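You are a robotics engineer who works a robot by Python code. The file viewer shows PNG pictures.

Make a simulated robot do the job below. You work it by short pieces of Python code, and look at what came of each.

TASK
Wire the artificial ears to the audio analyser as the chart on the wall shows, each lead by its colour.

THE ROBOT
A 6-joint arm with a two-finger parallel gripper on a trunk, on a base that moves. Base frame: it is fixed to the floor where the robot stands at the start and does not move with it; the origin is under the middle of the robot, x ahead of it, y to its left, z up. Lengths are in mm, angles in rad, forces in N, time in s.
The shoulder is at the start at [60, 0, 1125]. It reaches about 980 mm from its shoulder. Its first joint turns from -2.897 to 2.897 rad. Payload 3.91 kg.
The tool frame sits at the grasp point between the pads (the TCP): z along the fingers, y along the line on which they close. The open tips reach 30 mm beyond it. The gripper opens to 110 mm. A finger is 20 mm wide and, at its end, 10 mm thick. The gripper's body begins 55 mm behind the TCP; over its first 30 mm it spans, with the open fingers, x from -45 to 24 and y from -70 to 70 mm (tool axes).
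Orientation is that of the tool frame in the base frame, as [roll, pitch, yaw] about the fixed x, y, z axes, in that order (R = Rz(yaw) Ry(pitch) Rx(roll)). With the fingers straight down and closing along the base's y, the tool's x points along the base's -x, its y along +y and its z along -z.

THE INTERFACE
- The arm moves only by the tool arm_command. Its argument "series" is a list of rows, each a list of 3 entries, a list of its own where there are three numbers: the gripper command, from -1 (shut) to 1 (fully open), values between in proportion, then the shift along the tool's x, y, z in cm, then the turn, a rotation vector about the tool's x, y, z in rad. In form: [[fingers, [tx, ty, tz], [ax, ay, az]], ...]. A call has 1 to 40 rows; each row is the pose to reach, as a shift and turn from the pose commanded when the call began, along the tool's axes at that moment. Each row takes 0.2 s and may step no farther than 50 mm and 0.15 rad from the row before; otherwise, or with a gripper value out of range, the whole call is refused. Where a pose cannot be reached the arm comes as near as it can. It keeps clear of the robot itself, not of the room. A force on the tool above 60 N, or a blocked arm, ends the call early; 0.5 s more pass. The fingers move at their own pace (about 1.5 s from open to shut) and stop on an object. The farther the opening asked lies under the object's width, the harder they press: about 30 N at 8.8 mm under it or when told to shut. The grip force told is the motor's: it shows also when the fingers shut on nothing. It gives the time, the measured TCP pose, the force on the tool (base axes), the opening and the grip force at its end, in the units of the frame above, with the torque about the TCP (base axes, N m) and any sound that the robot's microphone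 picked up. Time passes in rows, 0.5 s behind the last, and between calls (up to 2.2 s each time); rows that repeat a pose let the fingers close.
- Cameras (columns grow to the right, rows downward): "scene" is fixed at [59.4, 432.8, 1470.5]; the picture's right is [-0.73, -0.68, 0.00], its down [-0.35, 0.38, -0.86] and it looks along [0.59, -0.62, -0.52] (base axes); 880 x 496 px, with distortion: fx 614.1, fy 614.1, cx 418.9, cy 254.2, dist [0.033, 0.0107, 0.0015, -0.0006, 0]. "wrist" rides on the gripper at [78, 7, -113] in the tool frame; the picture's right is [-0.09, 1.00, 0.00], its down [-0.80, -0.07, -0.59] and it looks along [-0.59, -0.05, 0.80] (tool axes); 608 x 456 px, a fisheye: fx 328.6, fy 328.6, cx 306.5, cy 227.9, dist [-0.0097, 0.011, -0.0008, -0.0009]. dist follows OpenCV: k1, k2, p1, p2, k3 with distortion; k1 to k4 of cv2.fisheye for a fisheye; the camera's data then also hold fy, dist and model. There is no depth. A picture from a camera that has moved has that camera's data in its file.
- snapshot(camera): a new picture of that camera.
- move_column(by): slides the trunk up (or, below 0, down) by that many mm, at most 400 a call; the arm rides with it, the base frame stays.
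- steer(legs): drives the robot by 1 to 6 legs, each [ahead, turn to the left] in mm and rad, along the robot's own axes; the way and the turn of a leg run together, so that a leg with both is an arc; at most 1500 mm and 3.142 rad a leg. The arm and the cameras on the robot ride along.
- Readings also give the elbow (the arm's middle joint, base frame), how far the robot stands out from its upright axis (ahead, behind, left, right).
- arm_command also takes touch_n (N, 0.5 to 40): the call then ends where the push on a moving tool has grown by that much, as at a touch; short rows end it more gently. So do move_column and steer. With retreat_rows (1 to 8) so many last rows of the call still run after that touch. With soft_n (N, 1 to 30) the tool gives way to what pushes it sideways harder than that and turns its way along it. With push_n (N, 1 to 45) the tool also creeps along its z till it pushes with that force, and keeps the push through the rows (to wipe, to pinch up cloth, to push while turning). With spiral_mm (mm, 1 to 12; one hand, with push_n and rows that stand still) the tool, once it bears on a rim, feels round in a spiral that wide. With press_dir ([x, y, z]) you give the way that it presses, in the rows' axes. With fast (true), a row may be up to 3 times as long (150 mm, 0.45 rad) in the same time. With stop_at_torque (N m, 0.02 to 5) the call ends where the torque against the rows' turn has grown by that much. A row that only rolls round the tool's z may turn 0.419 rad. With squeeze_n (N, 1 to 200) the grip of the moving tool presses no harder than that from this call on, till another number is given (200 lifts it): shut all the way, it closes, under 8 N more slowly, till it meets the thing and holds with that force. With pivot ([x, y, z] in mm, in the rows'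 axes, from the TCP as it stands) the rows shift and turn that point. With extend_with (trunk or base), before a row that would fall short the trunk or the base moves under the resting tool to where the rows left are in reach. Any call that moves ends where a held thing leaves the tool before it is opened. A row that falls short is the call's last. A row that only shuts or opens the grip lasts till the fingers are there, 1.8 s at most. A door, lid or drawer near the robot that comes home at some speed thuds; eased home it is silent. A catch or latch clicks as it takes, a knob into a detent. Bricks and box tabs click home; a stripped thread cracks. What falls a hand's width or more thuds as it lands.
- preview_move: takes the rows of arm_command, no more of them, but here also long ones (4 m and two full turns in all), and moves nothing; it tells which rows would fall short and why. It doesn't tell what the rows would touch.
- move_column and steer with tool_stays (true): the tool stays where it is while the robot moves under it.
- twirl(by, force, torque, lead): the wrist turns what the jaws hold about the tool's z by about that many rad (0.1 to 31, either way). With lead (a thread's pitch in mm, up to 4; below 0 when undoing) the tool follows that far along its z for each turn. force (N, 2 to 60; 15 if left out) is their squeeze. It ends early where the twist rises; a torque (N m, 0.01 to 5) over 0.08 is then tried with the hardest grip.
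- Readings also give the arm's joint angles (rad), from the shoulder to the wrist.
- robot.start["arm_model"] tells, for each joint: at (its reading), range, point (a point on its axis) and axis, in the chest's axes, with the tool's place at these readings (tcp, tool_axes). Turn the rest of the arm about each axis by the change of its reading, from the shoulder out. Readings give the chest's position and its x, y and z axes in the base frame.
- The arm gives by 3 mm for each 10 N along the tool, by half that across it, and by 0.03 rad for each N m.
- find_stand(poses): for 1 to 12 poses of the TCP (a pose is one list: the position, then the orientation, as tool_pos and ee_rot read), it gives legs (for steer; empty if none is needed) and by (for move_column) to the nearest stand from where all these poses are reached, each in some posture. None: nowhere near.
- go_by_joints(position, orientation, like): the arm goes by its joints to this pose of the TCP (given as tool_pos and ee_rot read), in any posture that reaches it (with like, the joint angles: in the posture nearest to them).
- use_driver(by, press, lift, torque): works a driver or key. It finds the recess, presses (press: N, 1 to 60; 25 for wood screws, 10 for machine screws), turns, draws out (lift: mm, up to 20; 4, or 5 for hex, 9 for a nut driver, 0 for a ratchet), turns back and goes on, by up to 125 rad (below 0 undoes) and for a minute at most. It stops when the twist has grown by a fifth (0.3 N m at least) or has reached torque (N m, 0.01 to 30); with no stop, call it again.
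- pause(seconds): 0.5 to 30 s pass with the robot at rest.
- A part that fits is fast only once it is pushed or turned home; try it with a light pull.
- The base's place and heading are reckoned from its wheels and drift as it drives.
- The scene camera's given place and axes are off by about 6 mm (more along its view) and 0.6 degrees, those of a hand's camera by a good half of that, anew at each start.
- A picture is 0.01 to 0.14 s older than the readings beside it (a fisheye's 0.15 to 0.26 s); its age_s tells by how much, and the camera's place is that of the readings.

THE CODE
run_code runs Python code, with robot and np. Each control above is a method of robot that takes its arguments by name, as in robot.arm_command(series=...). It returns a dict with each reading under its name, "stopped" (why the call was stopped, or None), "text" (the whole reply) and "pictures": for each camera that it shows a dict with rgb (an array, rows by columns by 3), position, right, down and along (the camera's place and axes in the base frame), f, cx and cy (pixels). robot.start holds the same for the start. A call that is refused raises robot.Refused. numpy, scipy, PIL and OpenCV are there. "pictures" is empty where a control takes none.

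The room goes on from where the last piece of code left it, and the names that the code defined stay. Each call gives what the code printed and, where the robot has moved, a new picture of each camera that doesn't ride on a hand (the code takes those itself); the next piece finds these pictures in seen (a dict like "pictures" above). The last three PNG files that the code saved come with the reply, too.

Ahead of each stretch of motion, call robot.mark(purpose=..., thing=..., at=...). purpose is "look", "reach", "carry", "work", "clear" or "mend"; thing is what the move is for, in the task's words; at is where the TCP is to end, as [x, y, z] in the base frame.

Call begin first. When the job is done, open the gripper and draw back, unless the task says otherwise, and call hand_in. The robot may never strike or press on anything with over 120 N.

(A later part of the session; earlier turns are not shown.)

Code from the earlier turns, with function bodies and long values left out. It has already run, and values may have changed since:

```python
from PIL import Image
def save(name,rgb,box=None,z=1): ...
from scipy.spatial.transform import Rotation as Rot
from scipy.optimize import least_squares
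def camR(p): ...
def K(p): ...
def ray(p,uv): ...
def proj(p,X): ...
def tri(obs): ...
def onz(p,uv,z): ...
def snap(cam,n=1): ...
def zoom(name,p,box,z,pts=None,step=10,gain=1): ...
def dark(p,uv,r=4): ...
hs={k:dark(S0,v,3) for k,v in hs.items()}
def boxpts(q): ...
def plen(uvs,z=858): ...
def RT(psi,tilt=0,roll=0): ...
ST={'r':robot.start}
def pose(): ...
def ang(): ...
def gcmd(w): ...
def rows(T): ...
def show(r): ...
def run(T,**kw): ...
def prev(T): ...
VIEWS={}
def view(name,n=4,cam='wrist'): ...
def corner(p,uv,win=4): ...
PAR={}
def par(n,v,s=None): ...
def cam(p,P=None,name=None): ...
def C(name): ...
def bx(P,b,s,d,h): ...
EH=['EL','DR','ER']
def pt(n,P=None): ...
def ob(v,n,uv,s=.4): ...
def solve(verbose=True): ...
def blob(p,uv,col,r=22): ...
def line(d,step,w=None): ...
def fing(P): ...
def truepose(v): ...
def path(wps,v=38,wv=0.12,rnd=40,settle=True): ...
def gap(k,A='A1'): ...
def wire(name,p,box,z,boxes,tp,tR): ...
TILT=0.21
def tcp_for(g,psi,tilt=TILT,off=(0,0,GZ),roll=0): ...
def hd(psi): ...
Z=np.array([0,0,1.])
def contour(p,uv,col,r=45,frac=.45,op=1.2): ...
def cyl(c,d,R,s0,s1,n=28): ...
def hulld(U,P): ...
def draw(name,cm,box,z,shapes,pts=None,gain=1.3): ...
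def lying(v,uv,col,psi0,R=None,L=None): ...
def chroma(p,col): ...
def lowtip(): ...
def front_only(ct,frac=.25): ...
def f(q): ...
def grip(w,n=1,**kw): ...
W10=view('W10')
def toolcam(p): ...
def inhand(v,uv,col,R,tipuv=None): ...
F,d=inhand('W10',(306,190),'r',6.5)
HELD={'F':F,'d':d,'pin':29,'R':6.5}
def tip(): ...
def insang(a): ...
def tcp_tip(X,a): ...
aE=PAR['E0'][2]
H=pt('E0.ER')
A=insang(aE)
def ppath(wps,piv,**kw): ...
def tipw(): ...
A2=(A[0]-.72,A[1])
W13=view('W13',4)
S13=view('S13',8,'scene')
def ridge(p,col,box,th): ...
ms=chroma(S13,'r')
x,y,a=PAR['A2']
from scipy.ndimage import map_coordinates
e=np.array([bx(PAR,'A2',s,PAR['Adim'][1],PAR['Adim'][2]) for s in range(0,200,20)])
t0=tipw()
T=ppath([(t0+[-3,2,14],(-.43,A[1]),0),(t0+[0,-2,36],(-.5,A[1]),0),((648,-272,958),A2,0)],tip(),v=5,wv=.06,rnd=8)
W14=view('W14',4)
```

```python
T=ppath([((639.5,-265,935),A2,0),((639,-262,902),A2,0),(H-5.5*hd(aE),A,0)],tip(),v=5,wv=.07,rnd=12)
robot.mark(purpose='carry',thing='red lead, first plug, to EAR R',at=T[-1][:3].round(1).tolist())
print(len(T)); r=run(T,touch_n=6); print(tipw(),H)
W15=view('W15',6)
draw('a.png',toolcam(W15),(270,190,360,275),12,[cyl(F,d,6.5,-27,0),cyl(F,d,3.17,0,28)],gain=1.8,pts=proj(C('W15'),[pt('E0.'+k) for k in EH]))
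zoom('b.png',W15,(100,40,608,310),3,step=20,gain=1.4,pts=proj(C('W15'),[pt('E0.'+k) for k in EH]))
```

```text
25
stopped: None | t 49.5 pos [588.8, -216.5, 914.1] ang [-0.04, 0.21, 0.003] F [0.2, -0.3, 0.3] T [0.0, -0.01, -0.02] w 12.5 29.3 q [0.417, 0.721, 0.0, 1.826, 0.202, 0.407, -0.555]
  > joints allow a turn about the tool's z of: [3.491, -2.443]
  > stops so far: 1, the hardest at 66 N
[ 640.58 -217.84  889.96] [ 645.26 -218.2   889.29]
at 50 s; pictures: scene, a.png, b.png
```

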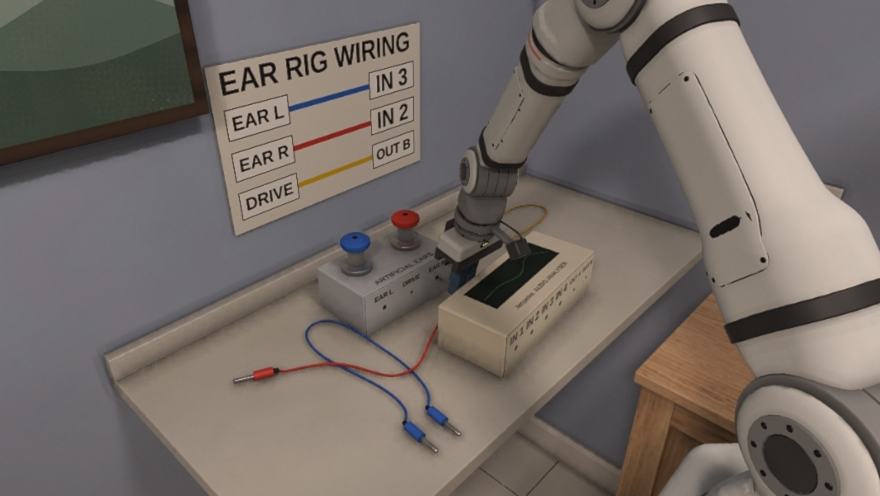

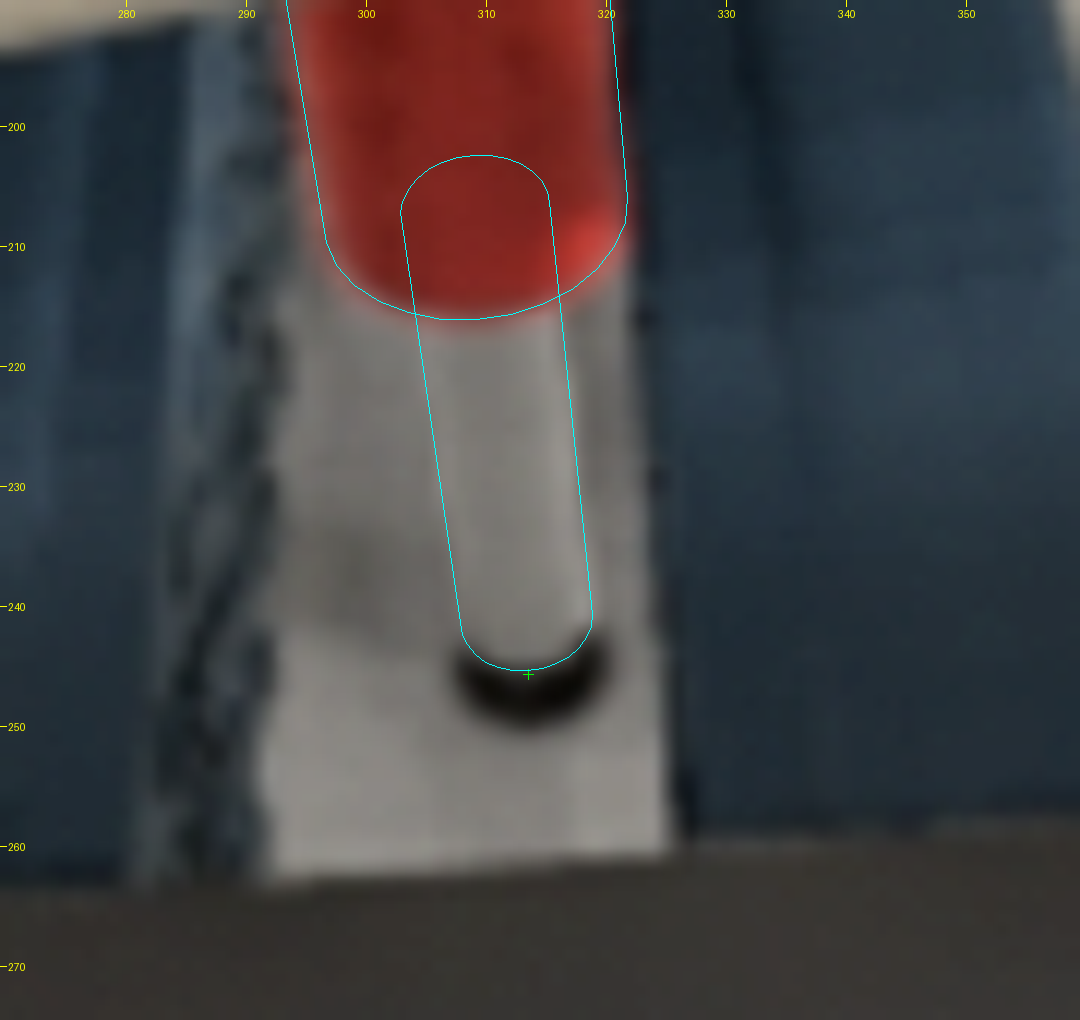

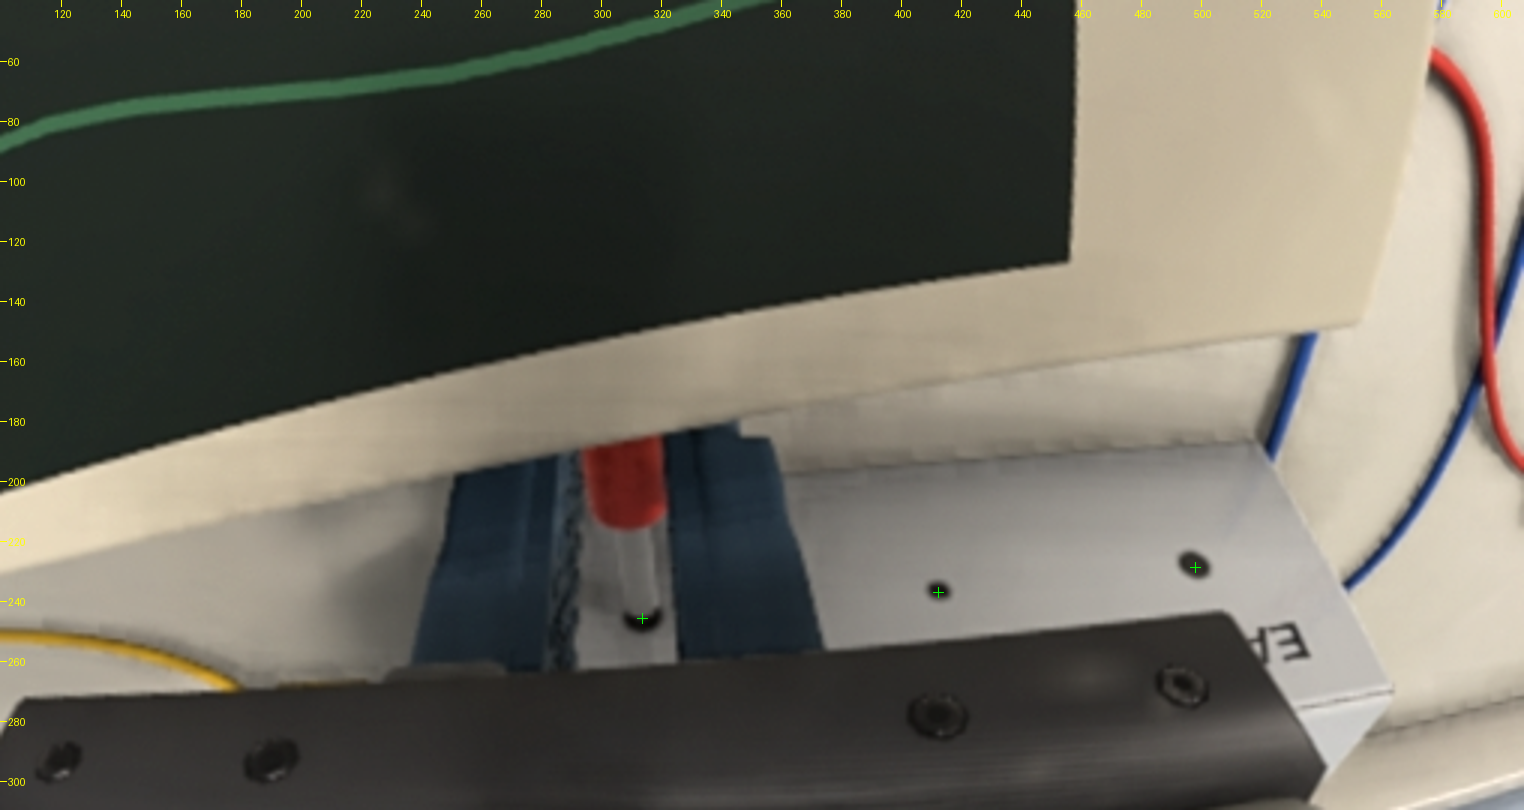

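```python
dv=37*hd(aE)+[0,0,-.4]
robot.mark(purpose='work',thing='red plug into EAR R',at=(pose()[0]+34*hd(aE)).round(1).tolist())
r=run(line(dv,1.6),touch_n=9); print('depth',(tipw()-H)@hd(aE),tipw()-H)
W16=view('W16',4); S16=view('S16',4,'scene')
draw('a.png',toolcam(W16),(260,150,370,270),9,[cyl(F,d,6.5,-27,0)],gain=1.8,pts=proj(C('W16'),[pt('E0.'+k) for k in EH]))
print([dark(S16,hs[k],3)-hs[k] for k in('EL','DR')])
```

```text
stopped: stopped in row 19: the force on the tool changed by as much as was asked; the commanded pose now lies on the row's line, as far along as the tool got | t 53.9 pos [612.8, -217.7, 915.4] ang [-0.044, 0.202, -0.002] F [-0.9, -0.4, -0.2] T [0.01, -0.05, 0.0] w 12.5 30.4 q [0.4, 0.759, 0.0, 1.74, 0.161, 0.457, -0.494]
  > joints allow a turn about the tool's z of: [3.491, -2.443]
  > stops so far: 1, the hardest at 66 N
  > stopped in row 19: the force on the tool changed by as much as was asked; the commanded pose now lies on the row's line, as far along as the tool got
depth 19.145448716889202 [19.12 -1.18  1.55]
[array([ 0.01, -0.01]), array([-0.  ,  0.01])]
at 54 s; pictures: scene, a.png
```

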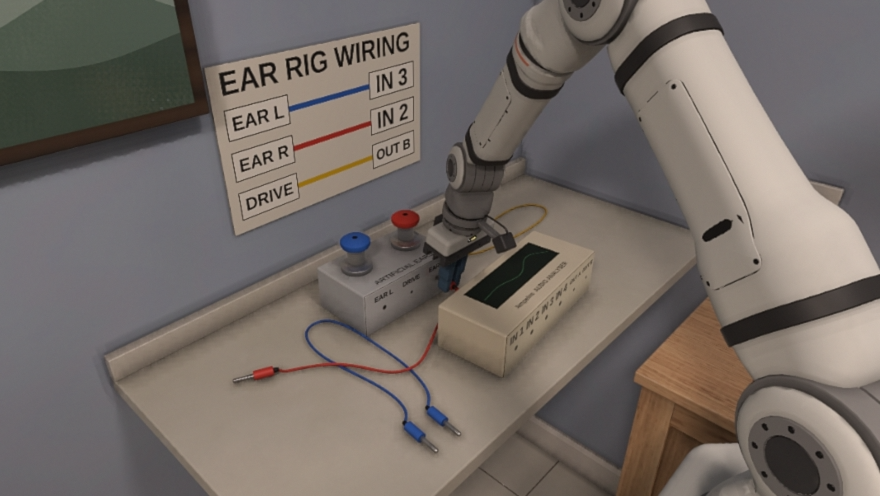

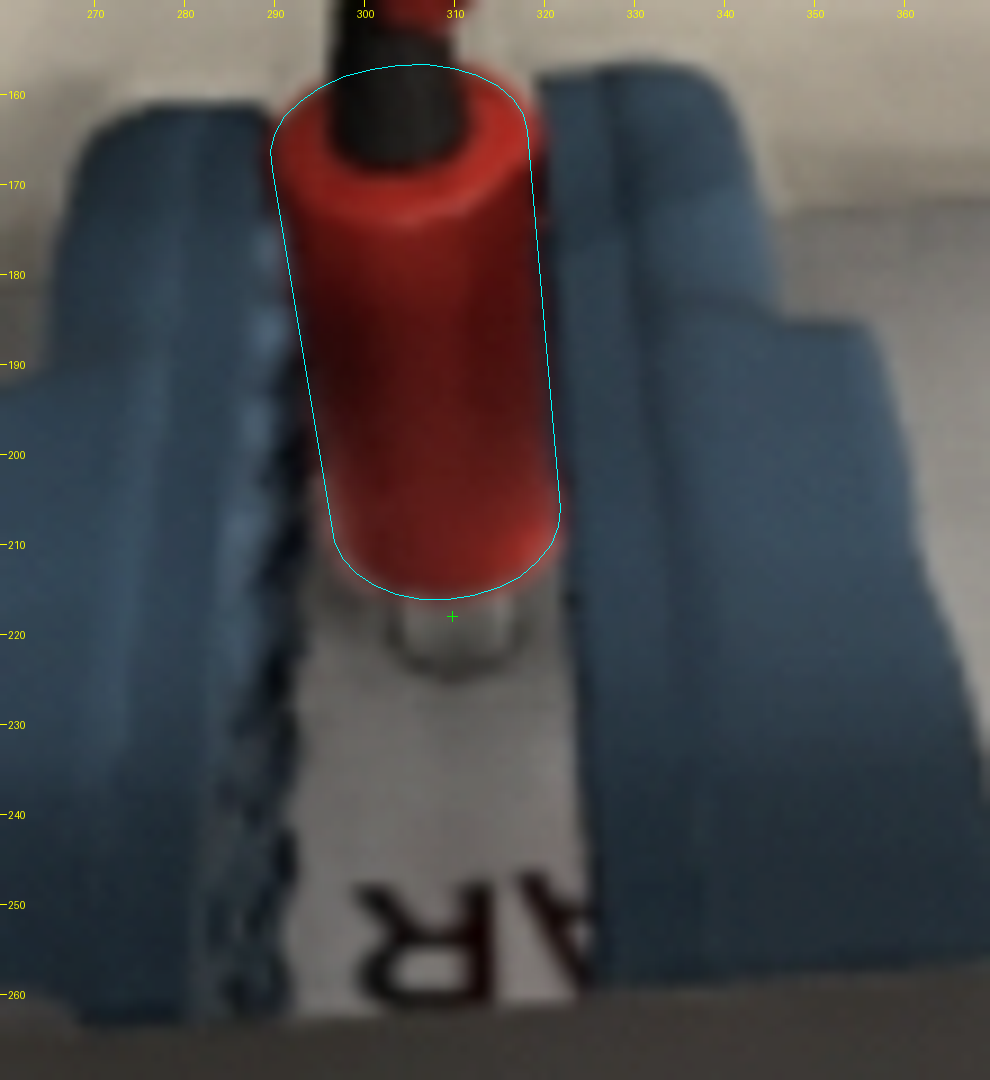

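```python
r=run(line(12*hd(aE),1.0),touch_n=20); print('depth',(tipw()-H)@hd(aE),tipw()-H)
W17=view('W17',4); S17=view('S17',4,'scene')
draw('a.png',toolcam(W17),(260,150,370,270),9,[cyl(F,d,6.5,-27,0)],gain=1.8,pts=proj(C('W17'),[pt('E0.'+k) for k in EH]))
print([dark(S17,hs[k],3)-hs[k] for k in('EL','DR')])
```

```text
stopped: None | t 56.7 pos [620.5, -217.8, 914.2] ang [-0.039, 0.204, -0.003] F [-9.2, -1.8, 0.2] T [-0.04, 0.18, -0.1] w 12.5 30.0 q [0.394, 0.775, 0.0, 1.709, 0.157, 0.471, -0.489]
  > joints allow a turn about the tool's z of: [3.491, -2.443]
  > stops so far: 1, the hardest at 66 N
depth 26.89350585012986 [26.87 -1.05  0.46]
[array([ 0.02, -0.  ]), array([0.01, 0.  ])]
at 57 s; pictures: scene, a.png
```

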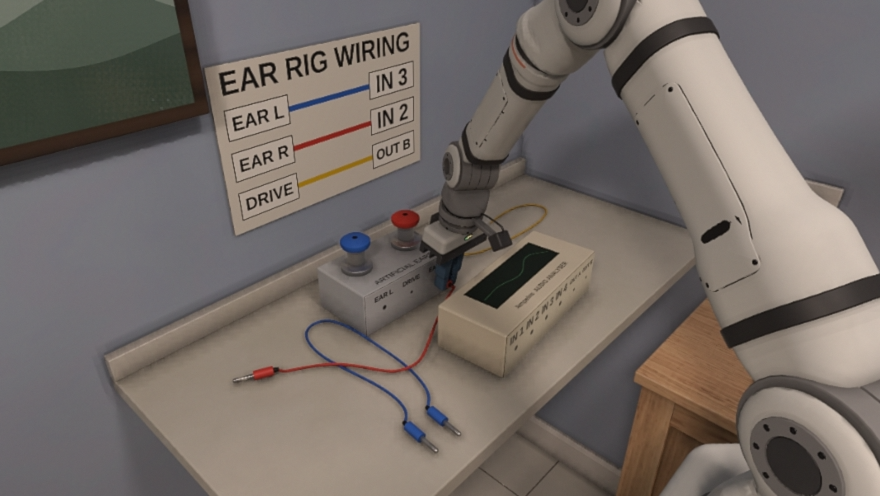

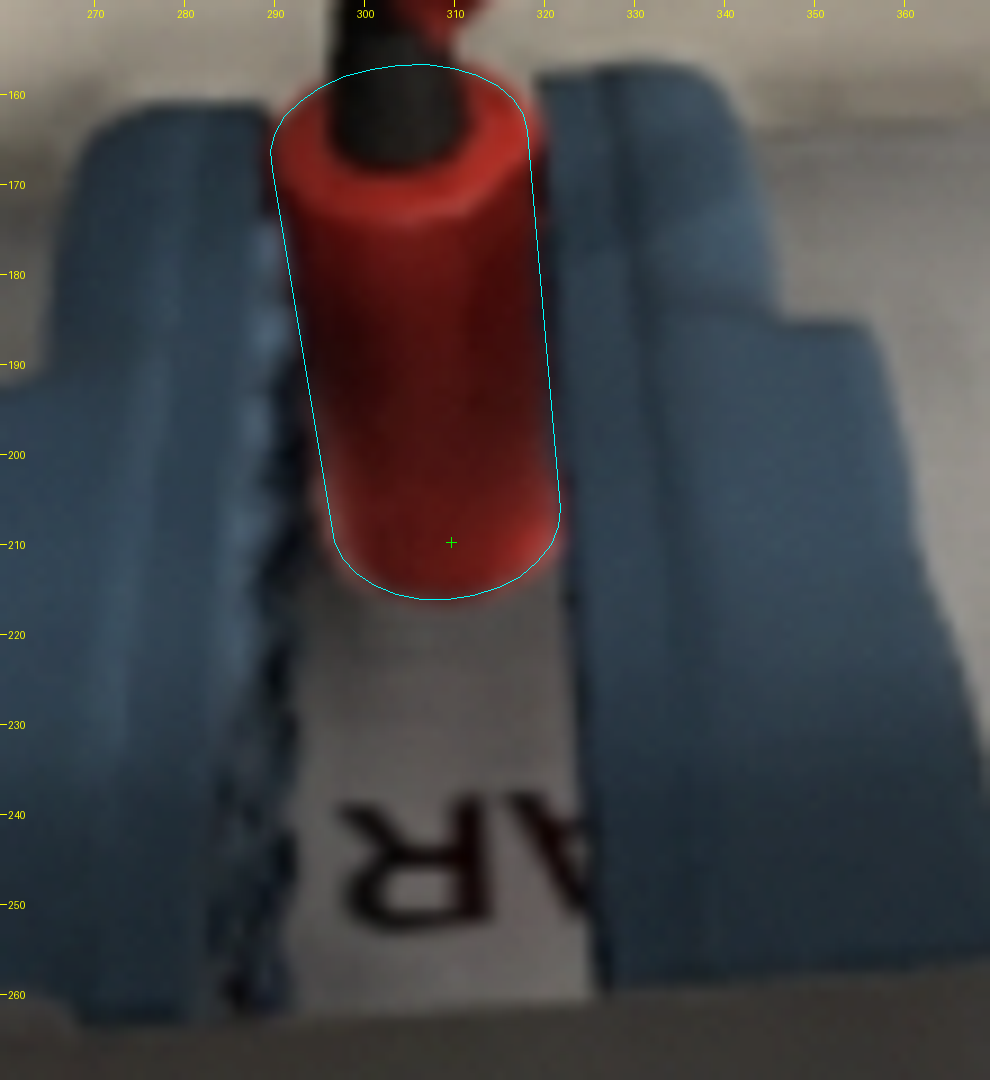

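```python
r=run(line(5*hd(aE),.7),touch_n=9); print('depth',(tipw()-H)@hd(aE),tipw()-H)
W18=view('W18',4); S18=view('S18',4,'scene')
draw('a.png',toolcam(W18),(260,150,370,270),9,[cyl(F,d,6.5,-27,0)],gain=1.8,pts=proj(C('W18'),[pt('E0.'+k) for k in EH]))
print([dark(S18,hs[k],3)-hs[k] for k in('EL','DR')])
for v in('W15','W16','W17','W18'):
    print(v,[ (dark(VIEWS[v],proj(C(v),pt('E0.'+k)),9),proj(C(v),pt('E0.'+k))) for k in('DR','EL')])
```

```text
stopped: None | t 58.6 pos [622.6, -219.2, 913.2] ang [-0.039, 0.199, 0.001] F [-14.8, -1.8, 2.1] T [-0.08, 0.29, -0.06] w 12.5 29.4 q [0.393, 0.782, 0.0, 1.695, 0.15, 0.485, -0.48]
  > joints allow a turn about the tool's z of: [3.491, -2.443]
  > heard: snap
  > stops so far: 1, the hardest at 66 N
depth 28.913293365612358 [28.85 -2.34 -0.8 ]
[array([ 0.01, -0.01]), array([-0.  ,  0.01])]
W15 [(array([412.47, 236.37]), array([412.4 , 237.13])), (array([497.56, 227.82]), array([498.14, 228.7 ]))]
W16 [(array([418.95, 210.89]), array([417.95, 209.03])), (array([510.49, 203.85]), array([509.7, 202. ]))]
W17 [(array([421.07, 201.69]), array([422.24, 200.88])), (array([514.16, 195.58]), array([516.07, 194.57]))]
W18 [(array([421.97, 197.35]), array([423.35, 196.45])), (array([515.75, 191.51]), array([517.14, 190.54]))]
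at 59 s; pictures: scene, a.png
```

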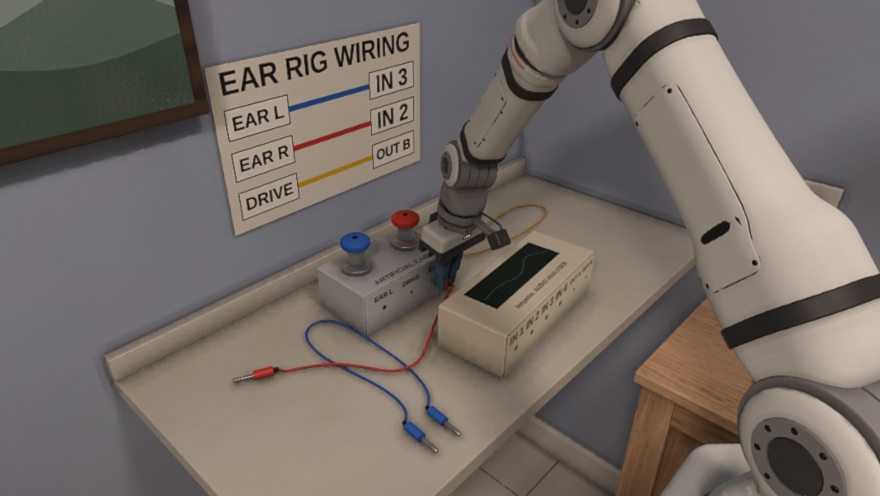

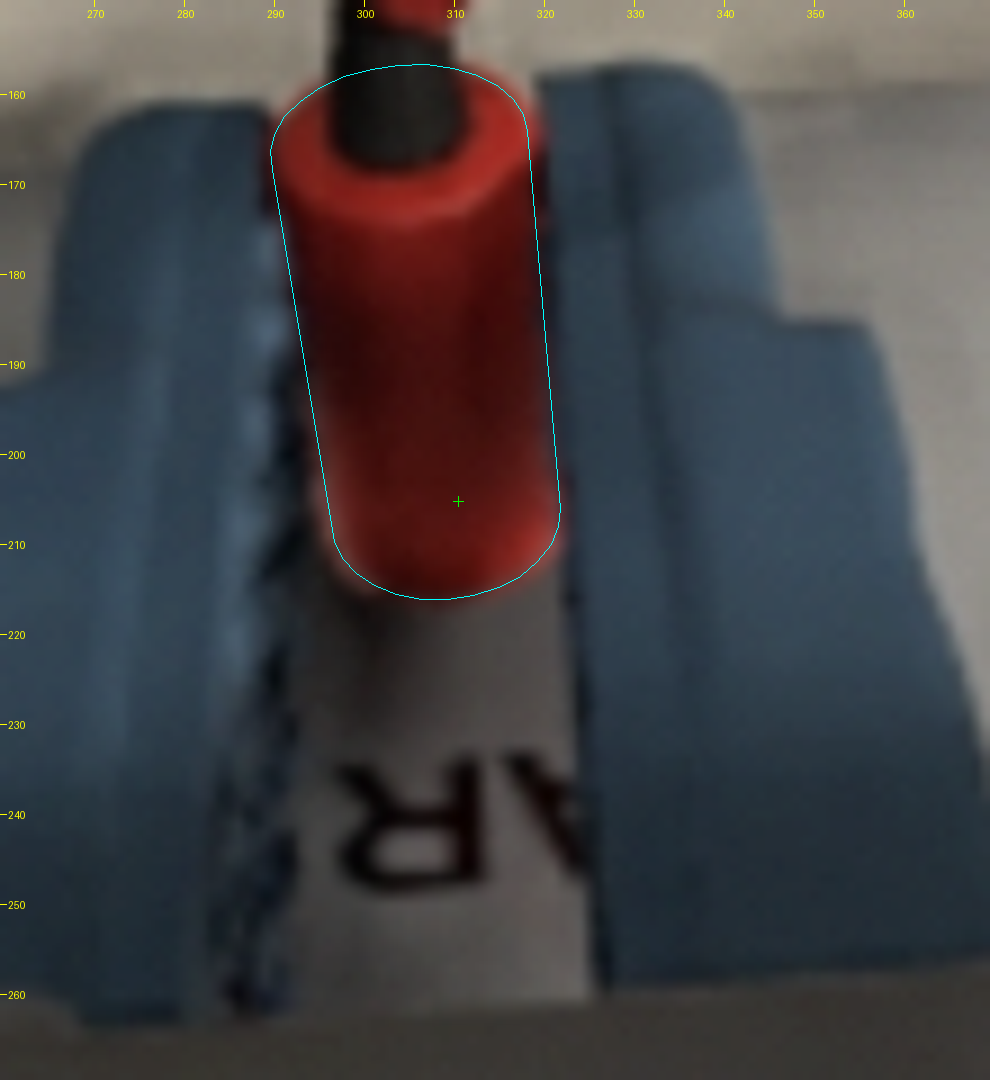

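```python
r=run(line(-8.3*hd(aE),2.1)); print('depth',(tipw()-H)@hd(aE))
W19=view('W19',4); S19=view('S19',6,'scene')
for v in('W18','W19'): print(v,[dark(VIEWS[v],proj(C(v),pt('E0.'+k)),9) for k in('DR','EL')])
c,ps,_,_=lying('S19',(263,373),'r',1.0)
draw('a.png',C('S19'),(220,300,460,420),6,[cyl(c,hd(ps),6.5,-13.5,13.5),cyl(c,hd(ps),3.17,13.5,42)])
```

```text
stopped: None | t 59.5 pos [622.3, -219.1, 912.7] ang [-0.039, 0.212, -0.003] F [2.2, -3.3, -0.3] T [-0.1, 0.02, -0.09] w 12.5 29.6 q [0.394, 0.773, 0.0, 1.712, 0.161, 0.463, -0.492]
  > joints allow a turn about the tool's z of: [3.491, -2.443]
  > stops so far: 1, the hardest at 66 N
depth 28.926754017233755
W18 [array([421.97, 197.35]), array([515.75, 191.51])]
W19 [array([422.04, 197.55]), array([515.92, 191.8 ])]
centre [693.04 102.45 858.9 ] psi 1.142 R 6.89 L 29.97 rms 0.28
at 60 s; pictures: scene, a.png
```

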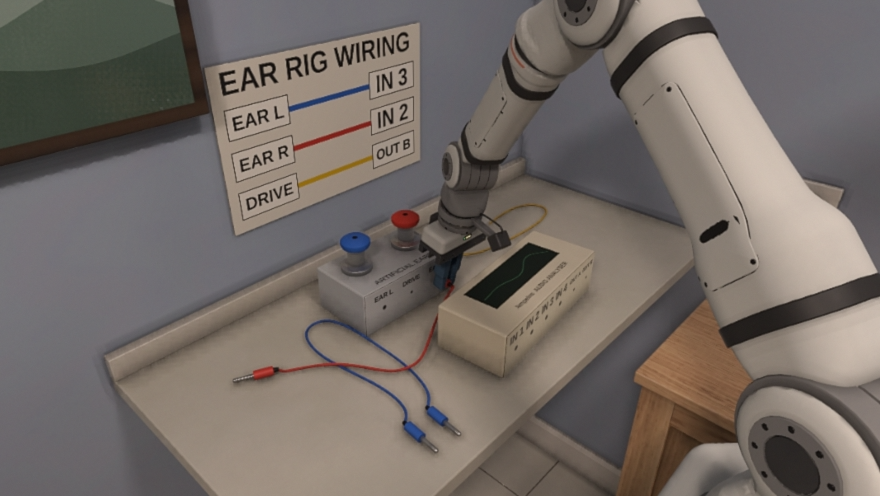

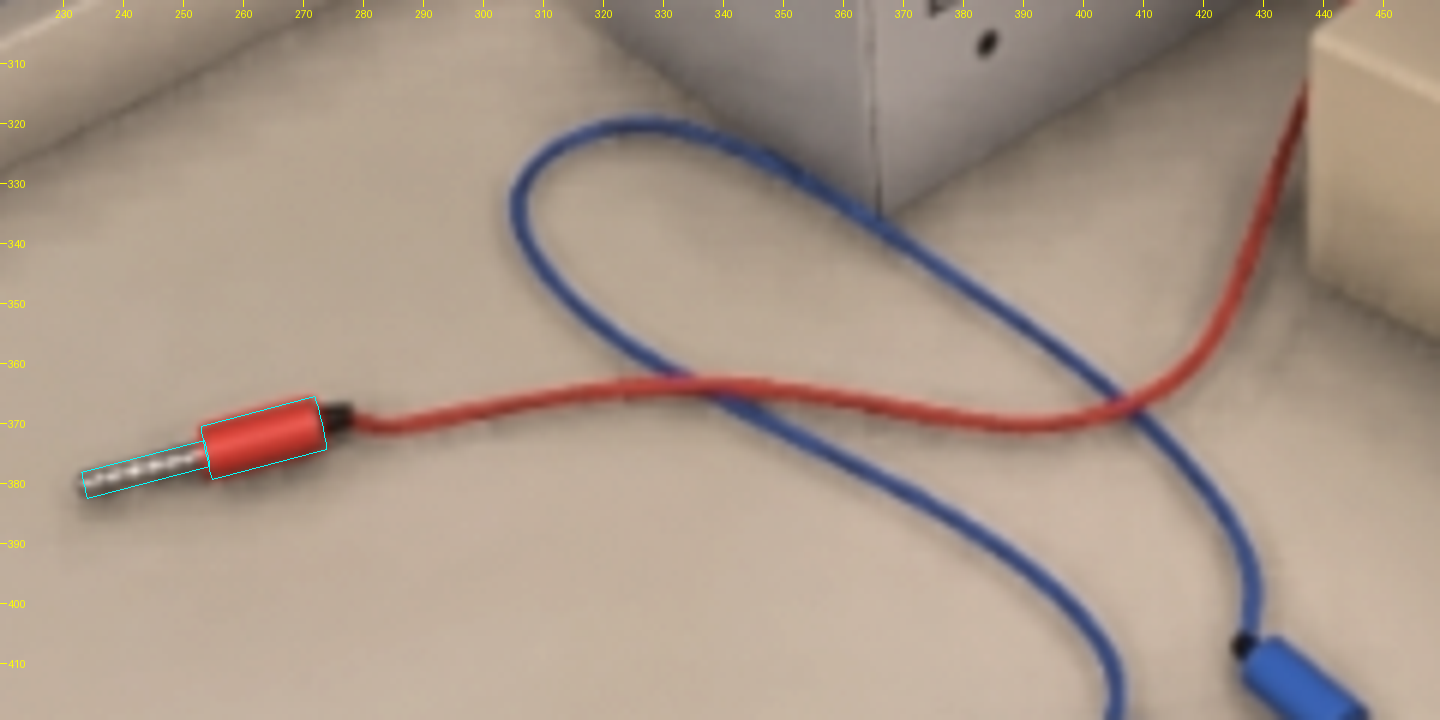

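```python
AM=robot.start['arm_model']; JI=[0,1,3,4,5,6]
def fk(q,cz=1125.):
    p=np.array(AM['tcp'],float); R=np.array(AM['tool_axes'],float).T
    for j,qq in reversed(list(zip(JI,q))):
        Q=Rot.from_rotvec(np.array(AM['axis'][j])*(qq-AM['at'][j])).as_matrix(); o=np.array(AM['point'][j]); p=o+Q@(p-o); R=Q@R
    return p+[0,0,cz],R
def ik(p,R,q0,cz=1125.):
    def f(q):
        a,b=fk(q,cz); return np.r_[a-p,300*Rot.from_matrix(b@R.T).as_rotvec()]
    s=least_squares(f,q0); return s.x,np.abs(s.fun).max()
qn=lambda:np.array(ST['r']['joint angles'])[JI]
print(fk(qn())[0],pose()[0],ST['r']['chest position'])
aA=PAR['A2'][2]
for cz in (1125,1025,975,925):
    print(cz)
    for nm,p,a in [('IN2pre',tcp_tip(pt('A2.IN2')-6*hd(aA),aA),(aA,TILT)),('IN3pre',tcp_tip(pt('A2.IN3')-6*hd(aA),aA),(aA,TILT)),('OBpre',tcp_tip(pt('A2.OB')+8*hd(aA),aA),(aA,TILT)),('corner',(400,-80,915),(aA,TILT)),('y1',(712,-326,883),(1.51,TILT)),('y2',(752,-328,883),(1.51,TILT)),('y2 upright',(752,-323,883),(1.51,.05)),('b1',(463,-7,883),(3.05,TILT)),('b2',(467,33,883),(3.05,TILT)),('r',(690,95,883),(1.14,TILT))]:
        q,e=ik(np.array(p),RT(*a),[-np.arctan2(p[1],p[0]-60),.6,1.7,0,.8,-a[0]+np.arctan2(p[1],p[0]-60)],cz); print('  ',nm,np.round(p),q,round(e,1))
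```

```text
[ 621.97 -217.75  914.6 ] [ 622.3 -219.1  912.7] [1.1, -1.3, 1125.8]
1125
   IN2pre [ 386. -211.  914.] [ 0.65  0.49  2.39  0.9   0.18 -1.62] 0.0
   IN3pre [ 390. -257.  914.] [ 0.74  0.52  2.29  0.7   0.24 -1.51] 0.0
   OBpre [ 417. -395.  914.] [ 0.9   0.69  1.91  0.4   0.47 -1.35] 0.0
   corner [400 -80 915] [ 0.27  0.44  2.52  1.68  0.08 -2.04] 0.0
   y1 [ 712 -326  883] [ 0.52  1.28  0.71  0.2   1.24 -2.1 ] 0.0
   y2 [ 752 -328  883] [ 0.49  1.53  0.2   0.19  1.49 -2.02] 6.1
   y2 upright [ 752 -323  883] [ 0.45  1.41  0.43  0.05  1.32 -1.97] 0.0
   b1 [463  -7 883] [ 0.02  0.67  2.11  0.03  0.58 -3.1 ] 0.0
   b2 [467  33 883] [-0.06  0.68  2.09  0.06  0.58 -3.04] 0.0
   r [690  95 883] [-0.09  0.92  1.5   0.31  0.64 -1.29] 0.0
1025
   IN2pre [ 386. -211.  914.] [ 0.65  0.22  2.35  0.34  0.43 -1.05] 0.0
   IN3pre [ 390. -257.  914.] [ 0.74  0.28  2.26  0.34  0.48 -1.12] 0.0
   OBpre [ 417. -395.  914.] [ 0.9   0.5   1.88  0.29  0.66 -1.22] 0.0
   corner [400 -80 915] [ 0.28  0.13  2.48  0.23  0.34 -0.58] 0.0
   y1 [ 712 -326  883] [ 0.52  1.16  0.7   0.19  1.38 -2.07] 0.0
   y2 [ 752 -328  883] [ 0.49  1.4   0.2   0.19  1.61 -2.  ] 6.8
   y2 upright [ 752 -323  883] [ 0.45  1.3   0.39  0.05  1.47 -1.96] 0.0
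   b1 [463  -7 883] [ 0.02  0.45  2.1   0.02  0.8  -3.09] 0.0
   b2 [467  33 883] [-0.06  0.46  2.08  0.04  0.81 -3.02] 0.0
   r [690  95 883] [-0.09  0.76  1.49  0.26  0.8  -1.22] 0.0
975
   IN2pre [ 386. -211.  914.] [ 0.65  0.12  2.31  0.26  0.58 -0.95] 0.0
   IN3pre [ 390. -257.  914.] [ 0.74  0.18  2.22  0.27  0.62 -1.04] 0.0
   OBpre [ 417. -395.  914.] [ 0.9   0.43  1.84  0.25  0.77 -1.17] 0.0
   corner [400 -80 915] [ 0.28  0.01  2.43  0.16  0.51 -0.5 ] 0.0
   y1 [ 712 -326  883] [ 0.52  1.12  0.64  0.19  1.48 -2.05] 0.0
   y2 [ 752 -328  883] [ 0.49  1.34  0.2   0.19  1.67 -1.99] 9.9
   y2 upright [ 752 -323  883] [ 0.45  1.33  0.2   0.05  1.63 -1.96] 1.2
   b1 [463  -7 883] [ 0.02  0.35  2.07  0.02  0.93 -3.09] 0.0
   b2 [467  33 883] [-0.06  0.36  2.06  0.04  0.93 -3.01] 0.0
   r [690  95 883] [-0.09  0.7   1.46  0.23  0.89 -1.19] 0.0
925
   IN2pre [ 386. -211.  914.] [ 0.65  0.03  2.25  0.21  0.73 -0.89] 0.0
   IN3pre [ 390. -257.  914.] [ 0.74  0.1   2.16  0.23  0.76 -0.99] 0.0
   OBpre [ 417. -395.  914.] [ 0.9   0.36  1.79  0.23  0.89 -1.13] 0.0
   corner [400 -80 915] [ 0.28 -0.09  2.36  0.12  0.67 -0.46] 0.0
   y1 [ 712 -326  883] [ 0.52  1.11  0.52  0.19  1.6  -2.03] 0.0
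   y2 [ 752 -328  883] [ 0.49  1.27  0.2   0.19  1.72 -1.98] 14.9
   y2 upright [ 752 -323  883] [ 0.45  1.27  0.2   0.05  1.68 -1.95] 6.6
   b1 [463  -7 883] [ 0.02  0.27  2.02  0.02  1.06 -3.08] 0.0
   b2 [467  33 883] [-0.06  0.28  2.01  0.04  1.06 -3.01] 0.0
   r [690  95 883] [-0.09  0.64  1.41  0.22  0.99 -1.16] 0.0
at 60 s; pictures: none, as the robot has not moved
```

```python
def path(wps,v=38,wv=0.12,rnd=40,tail=(.7,.45,.25,.1,.03,.003),head=(.35,.8)):
    p0,_=pose(); a0=ang()
    a0[0]+=2*np.pi*np.round((ST.get('psi',0)-a0[0])/(2*np.pi))
    Q=[np.r_[p0,a0,ST['w']]]
    for p,a,w in wps:
        a=list(np.atleast_1d(a))+[0,0]; Q.append(np.r_[p,a[:3],w])
    Q=np.array(Q,float)
    dist=lambda d:max(np.linalg.norm(d[:3]),np.linalg.norm(d[3:6])*v/wv,1e-3)
    P=[Q[0]]
    for i in range(1,len(Q)-1):
        la,lb=dist(Q[i]-Q[i-1]),dist(Q[i+1]-Q[i]); r_=rnd[i-1] if hasattr(rnd,'__len__') else rnd
        A=Q[i]+(Q[i-1]-Q[i])*min(r_/la,.5); B=Q[i]+(Q[i+1]-Q[i])*min(r_/lb,.5)
        for t in np.linspace(0,1,12): P.append((1-t)**2*A+2*t*(1-t)*Q[i]+t*t*B)
    P.append(Q[-1]); P=np.array(P)
    s=np.r_[0,np.cumsum([dist(d) for d in np.diff(P,axis=0)])]; L=s[-1]
    m=max(0,int(np.ceil(L/v-sum(head)-sum(tail))))
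    sp=np.array(list(head)+[1]*m+list(tail)); u=np.cumsum(sp)/sp.sum()*L
    return np.array([[np.interp(x,s,P[:,j]) for j in range(7)] for x in u])
def release_then(wps,w,**kw):
    ST['w']=w; T=path(wps,**kw); R=[[gcmd(w),[0,0,0],[0,0,0]]]+rows(T); print(len(R),'rows')
    r=robot.arm_command(series=R); ST['r']=r; ST['w']=T[-1][6]; ST['psi']=T[-1][3]; show(r); return r
GZ=24.5
psi=1.142; g=np.r_[c[:2],PAR['zt'][0]+6.5]-2.5*hd(psi); tgt=tcp_for(g,psi,off=(0,0,GZ)); print(tgt)
p0,_=pose(); a0=ang()
robot.mark(purpose='reach',thing='red lead, second plug',at=tgt.round(1).tolist())
r=release_then([(p0+[-10,0,75],(a0[0],TILT),28),((625,-70,1015),(.45,TILT),30),(tgt+130*Z,(psi,TILT),30)],28,v=34,rnd=[35,60],tail=(.8,.4),head=(.25,.6))
r=robot.move_column(by=-100); ST['r']=r; show(r); print(r['chest position'])
W20=view('W20'); S20=view('S20',4,'scene')
zoom('a.png',W20,(100,0,508,290),4,step=20,gain=1.3,pts=proj(C('W20'),c))
```

```text
[689.87  95.53 882.47]
16 rows
stopped: None | t 64.0 pos [688.7, 97.8, 1015.3] ang [1.144, 0.211, 0.009] F [-0.3, 0.8, 0.5] T [0.01, 0.02, 0.0] w 29.9 0.1 q [-0.094, 0.719, 0.0, 1.475, 0.248, 0.862, -1.204]
  > joints allow a turn about the tool's z of: [4.189, -1.745]
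  > stops so far: 1, the hardest at 66 N
stopped: None | t 65.8 pos [688.7, 98.5, 915.3] ang [1.143, 0.213, 0.007] F [0.3, -0.1, 0.2] T [0.02, 0.03, -0.01] w 29.9 0.0 q [-0.094, 0.717, 0.0, 1.477, 0.25, 0.862, -1.203]
  > stops so far: 1, the hardest at 66 N
[0.2, 0.5, 1025.5]
at 66 s; pictures: scene, a.png
```

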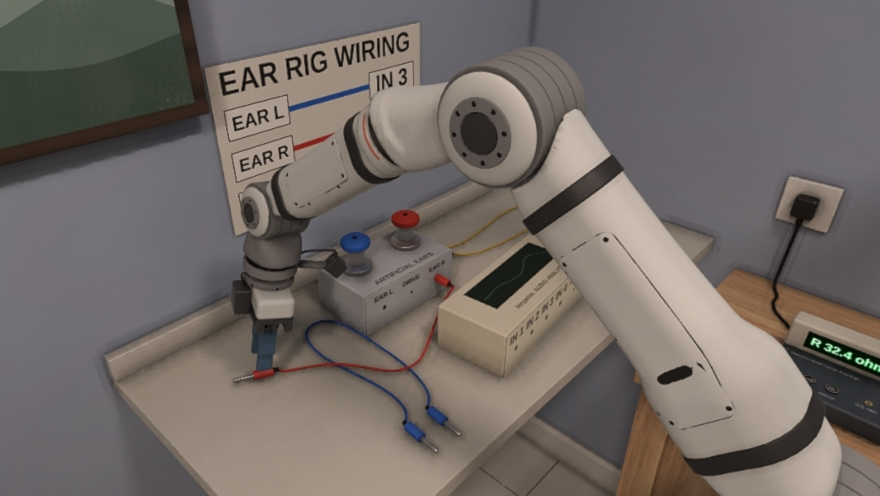

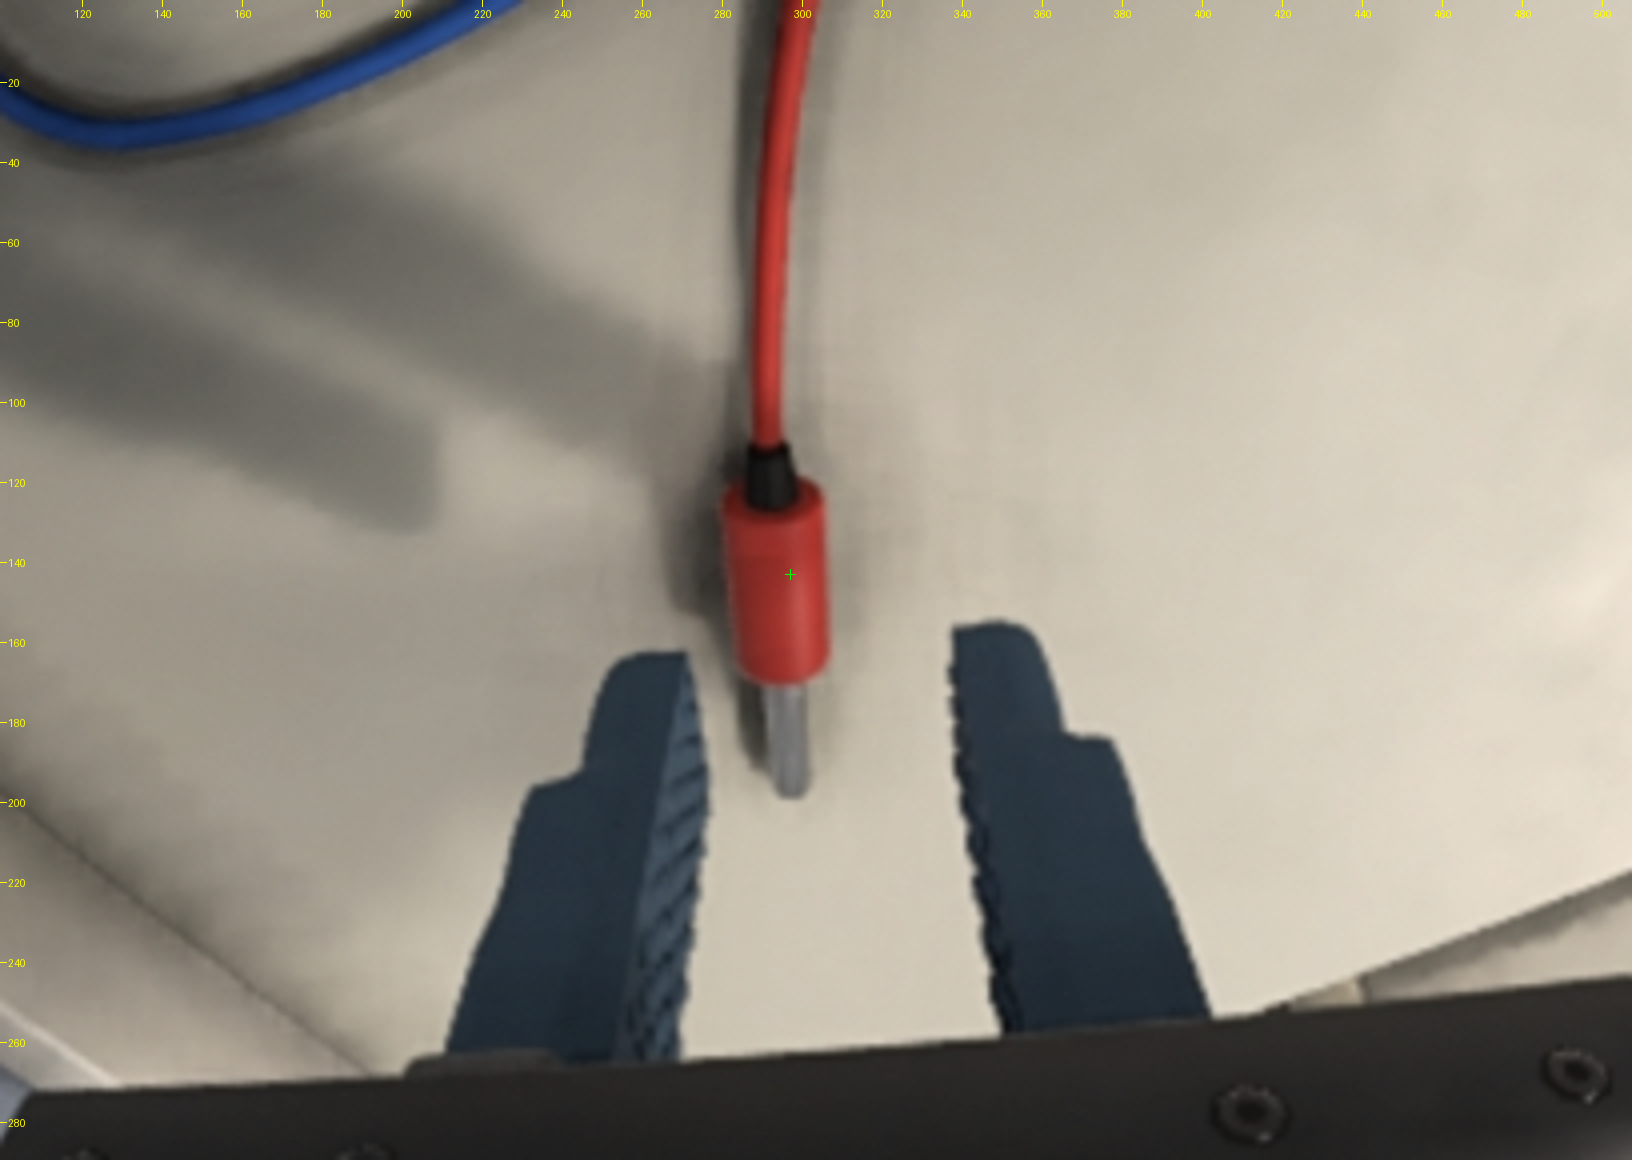

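```python
def lyingF(v,uv,col,psi0,R=6.5,L=27):
    cm=C(v); ct=front_only(contour(VIEWS[v],uv,col)); z=PAR['zt'][0]+R; c0=onz(cm,uv,z)+L/2*hd(psi0)
    f=lambda q:hulld(proj(cm,cyl(np.r_[q[:2],z],hd(q[2]),q[3],-L,0)),ct)
    s=least_squares(f,[c0[0],c0[1],psi0,R],loss='soft_l1',f_scale=.3,x_scale=[1,1,.03,1])
    print('front',s.x[:2],'psi',round(s.x[2],3),'R',s.x[3].round(2),'rms',s.fun.std().round(2)); return np.r_[s.x[:2],z],s.x[2]
Fw,psi=lyingF('W20',(294,148),'r',1.14)
FT=np.array([-17.2,0,28.2])     # where the body's front is to sit in the hand
tgt=Fw-RT(psi,TILT)@FT; print(tgt)
r=run(path([(tgt+14*Z,(psi,TILT),26),(tgt,(psi,TILT),22)],v=5,wv=.03,rnd=8,tail=(.6,.3,.1),head=(.6,)),touch_n=3)
print(lowtip())
if abs(pose()[0][2]-tgt[2])<2.5:
    r=grip(0)
W21=view('W21')
F,d=inhand('W21',(306,190),'r',6.5); HELD.update(F=F,d=d)
draw('a.png',toolcam(W21),(250,130,370,270),7,[cyl(F,d,6.5,-27,0),cyl(F,d,3.17,0,28)],gain=1.5)
```

```text
front [701.11 114.44] psi 1.093 R 6.67 rms 0.19
[690.66  94.29 882.5 ]
stopped: None | t 68.1 pos [690.4, 93.0, 882.3] ang [1.091, 0.21, -0.002] F [-0.1, 0.0, 0.3] T [-0.02, -0.02, 0.02] w 23.3 0.0 q [-0.091, 0.759, 0.0, 1.499, 0.25, 0.784, -1.166]
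  > joints allow a turn about the tool's z of: [4.189, -1.745]
  > stops so far: 1, the hardest at 66 N
850.8563639889658
stopped: None | t 68.8 pos [690.5, 93.0, 882.0] ang [1.091, 0.21, -0.001] F [-0.9, 0.3, -0.9] T [0.0, 0.0, 0.03] w 12.8 29.8 q [-0.091, 0.759, 0.0, 1.497, 0.25, 0.784, -1.166]
  > mean force: [-0.33, -0.15, 0.4]
  > joints allow a turn about the tool's z of: [4.189, -1.745]
  > stops so far: 1, the hardest at 66 N
F [-16.04   0.83  27.44] d [-0.978, 0.022, 0.208] R 6.84 rms 0.17
at 69 s; pictures: scene, a.png
```

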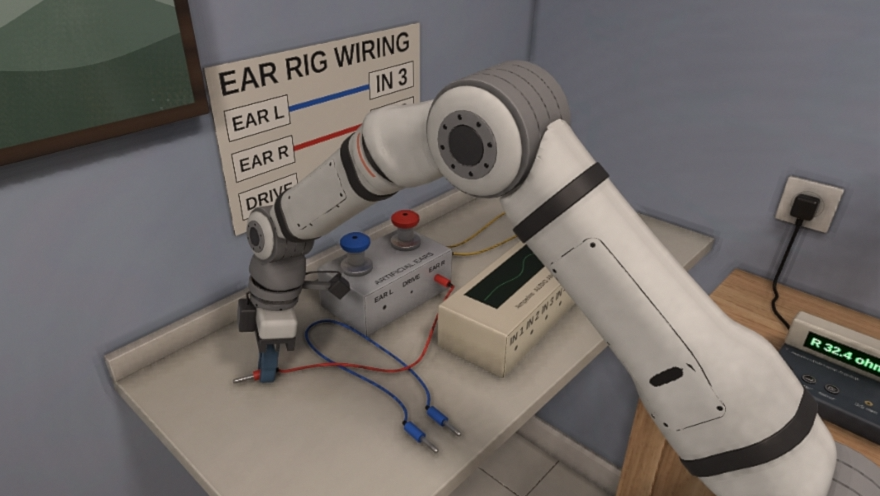

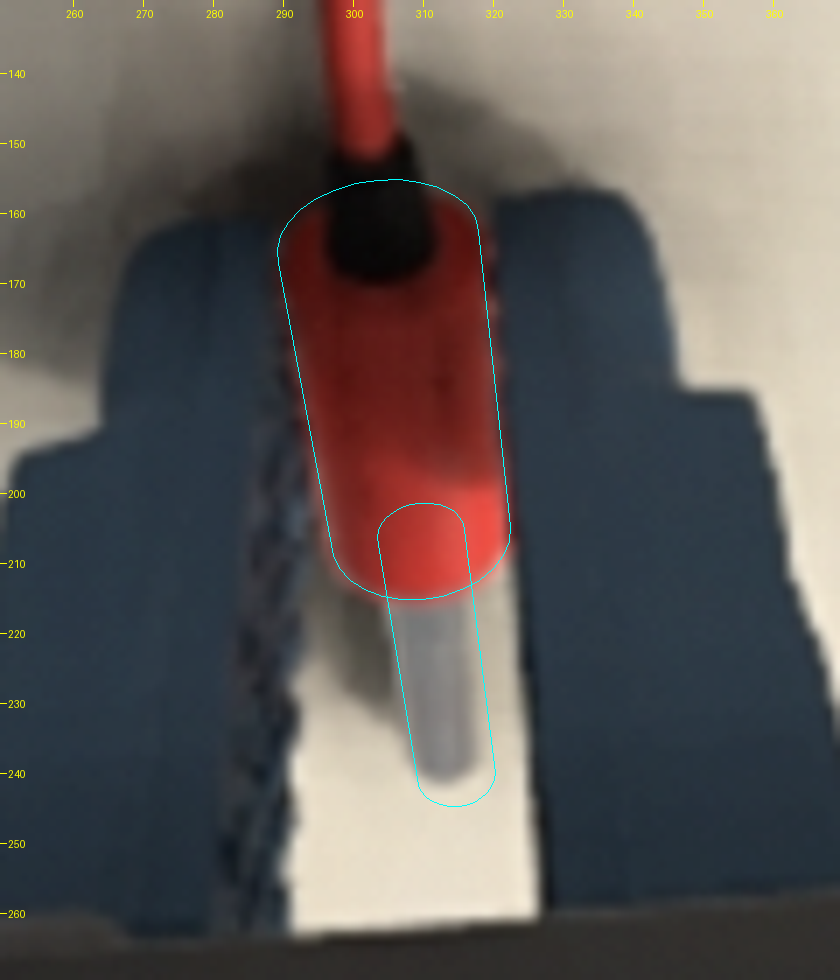

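```python
W21=view('W21',6); S21=view('S21',8,'scene')
def side(name,items,z):
    ims=[]
    for p,box in items:
        zoom('t.png',p,box,z,gain=1.6); ims.append(Image.open('t.png').copy())
    im=Image.new('RGB',(sum(i.width for i in ims),max(i.height for i in ims))); x=0
    for i in ims: im.paste(i,(x,0)); x+=i.width
    im.save(name)
side('a.png',[(W14,(280,140,335,255)),(W10,(280,140,335,255)),(W21,(280,140,335,255))],9)
side('b.png',[(S19,(226,360,286,392)),(S21,(226,360,286,392))],14)
```

```text
at 69 s; pictures: a.png, t.png, b.png
```

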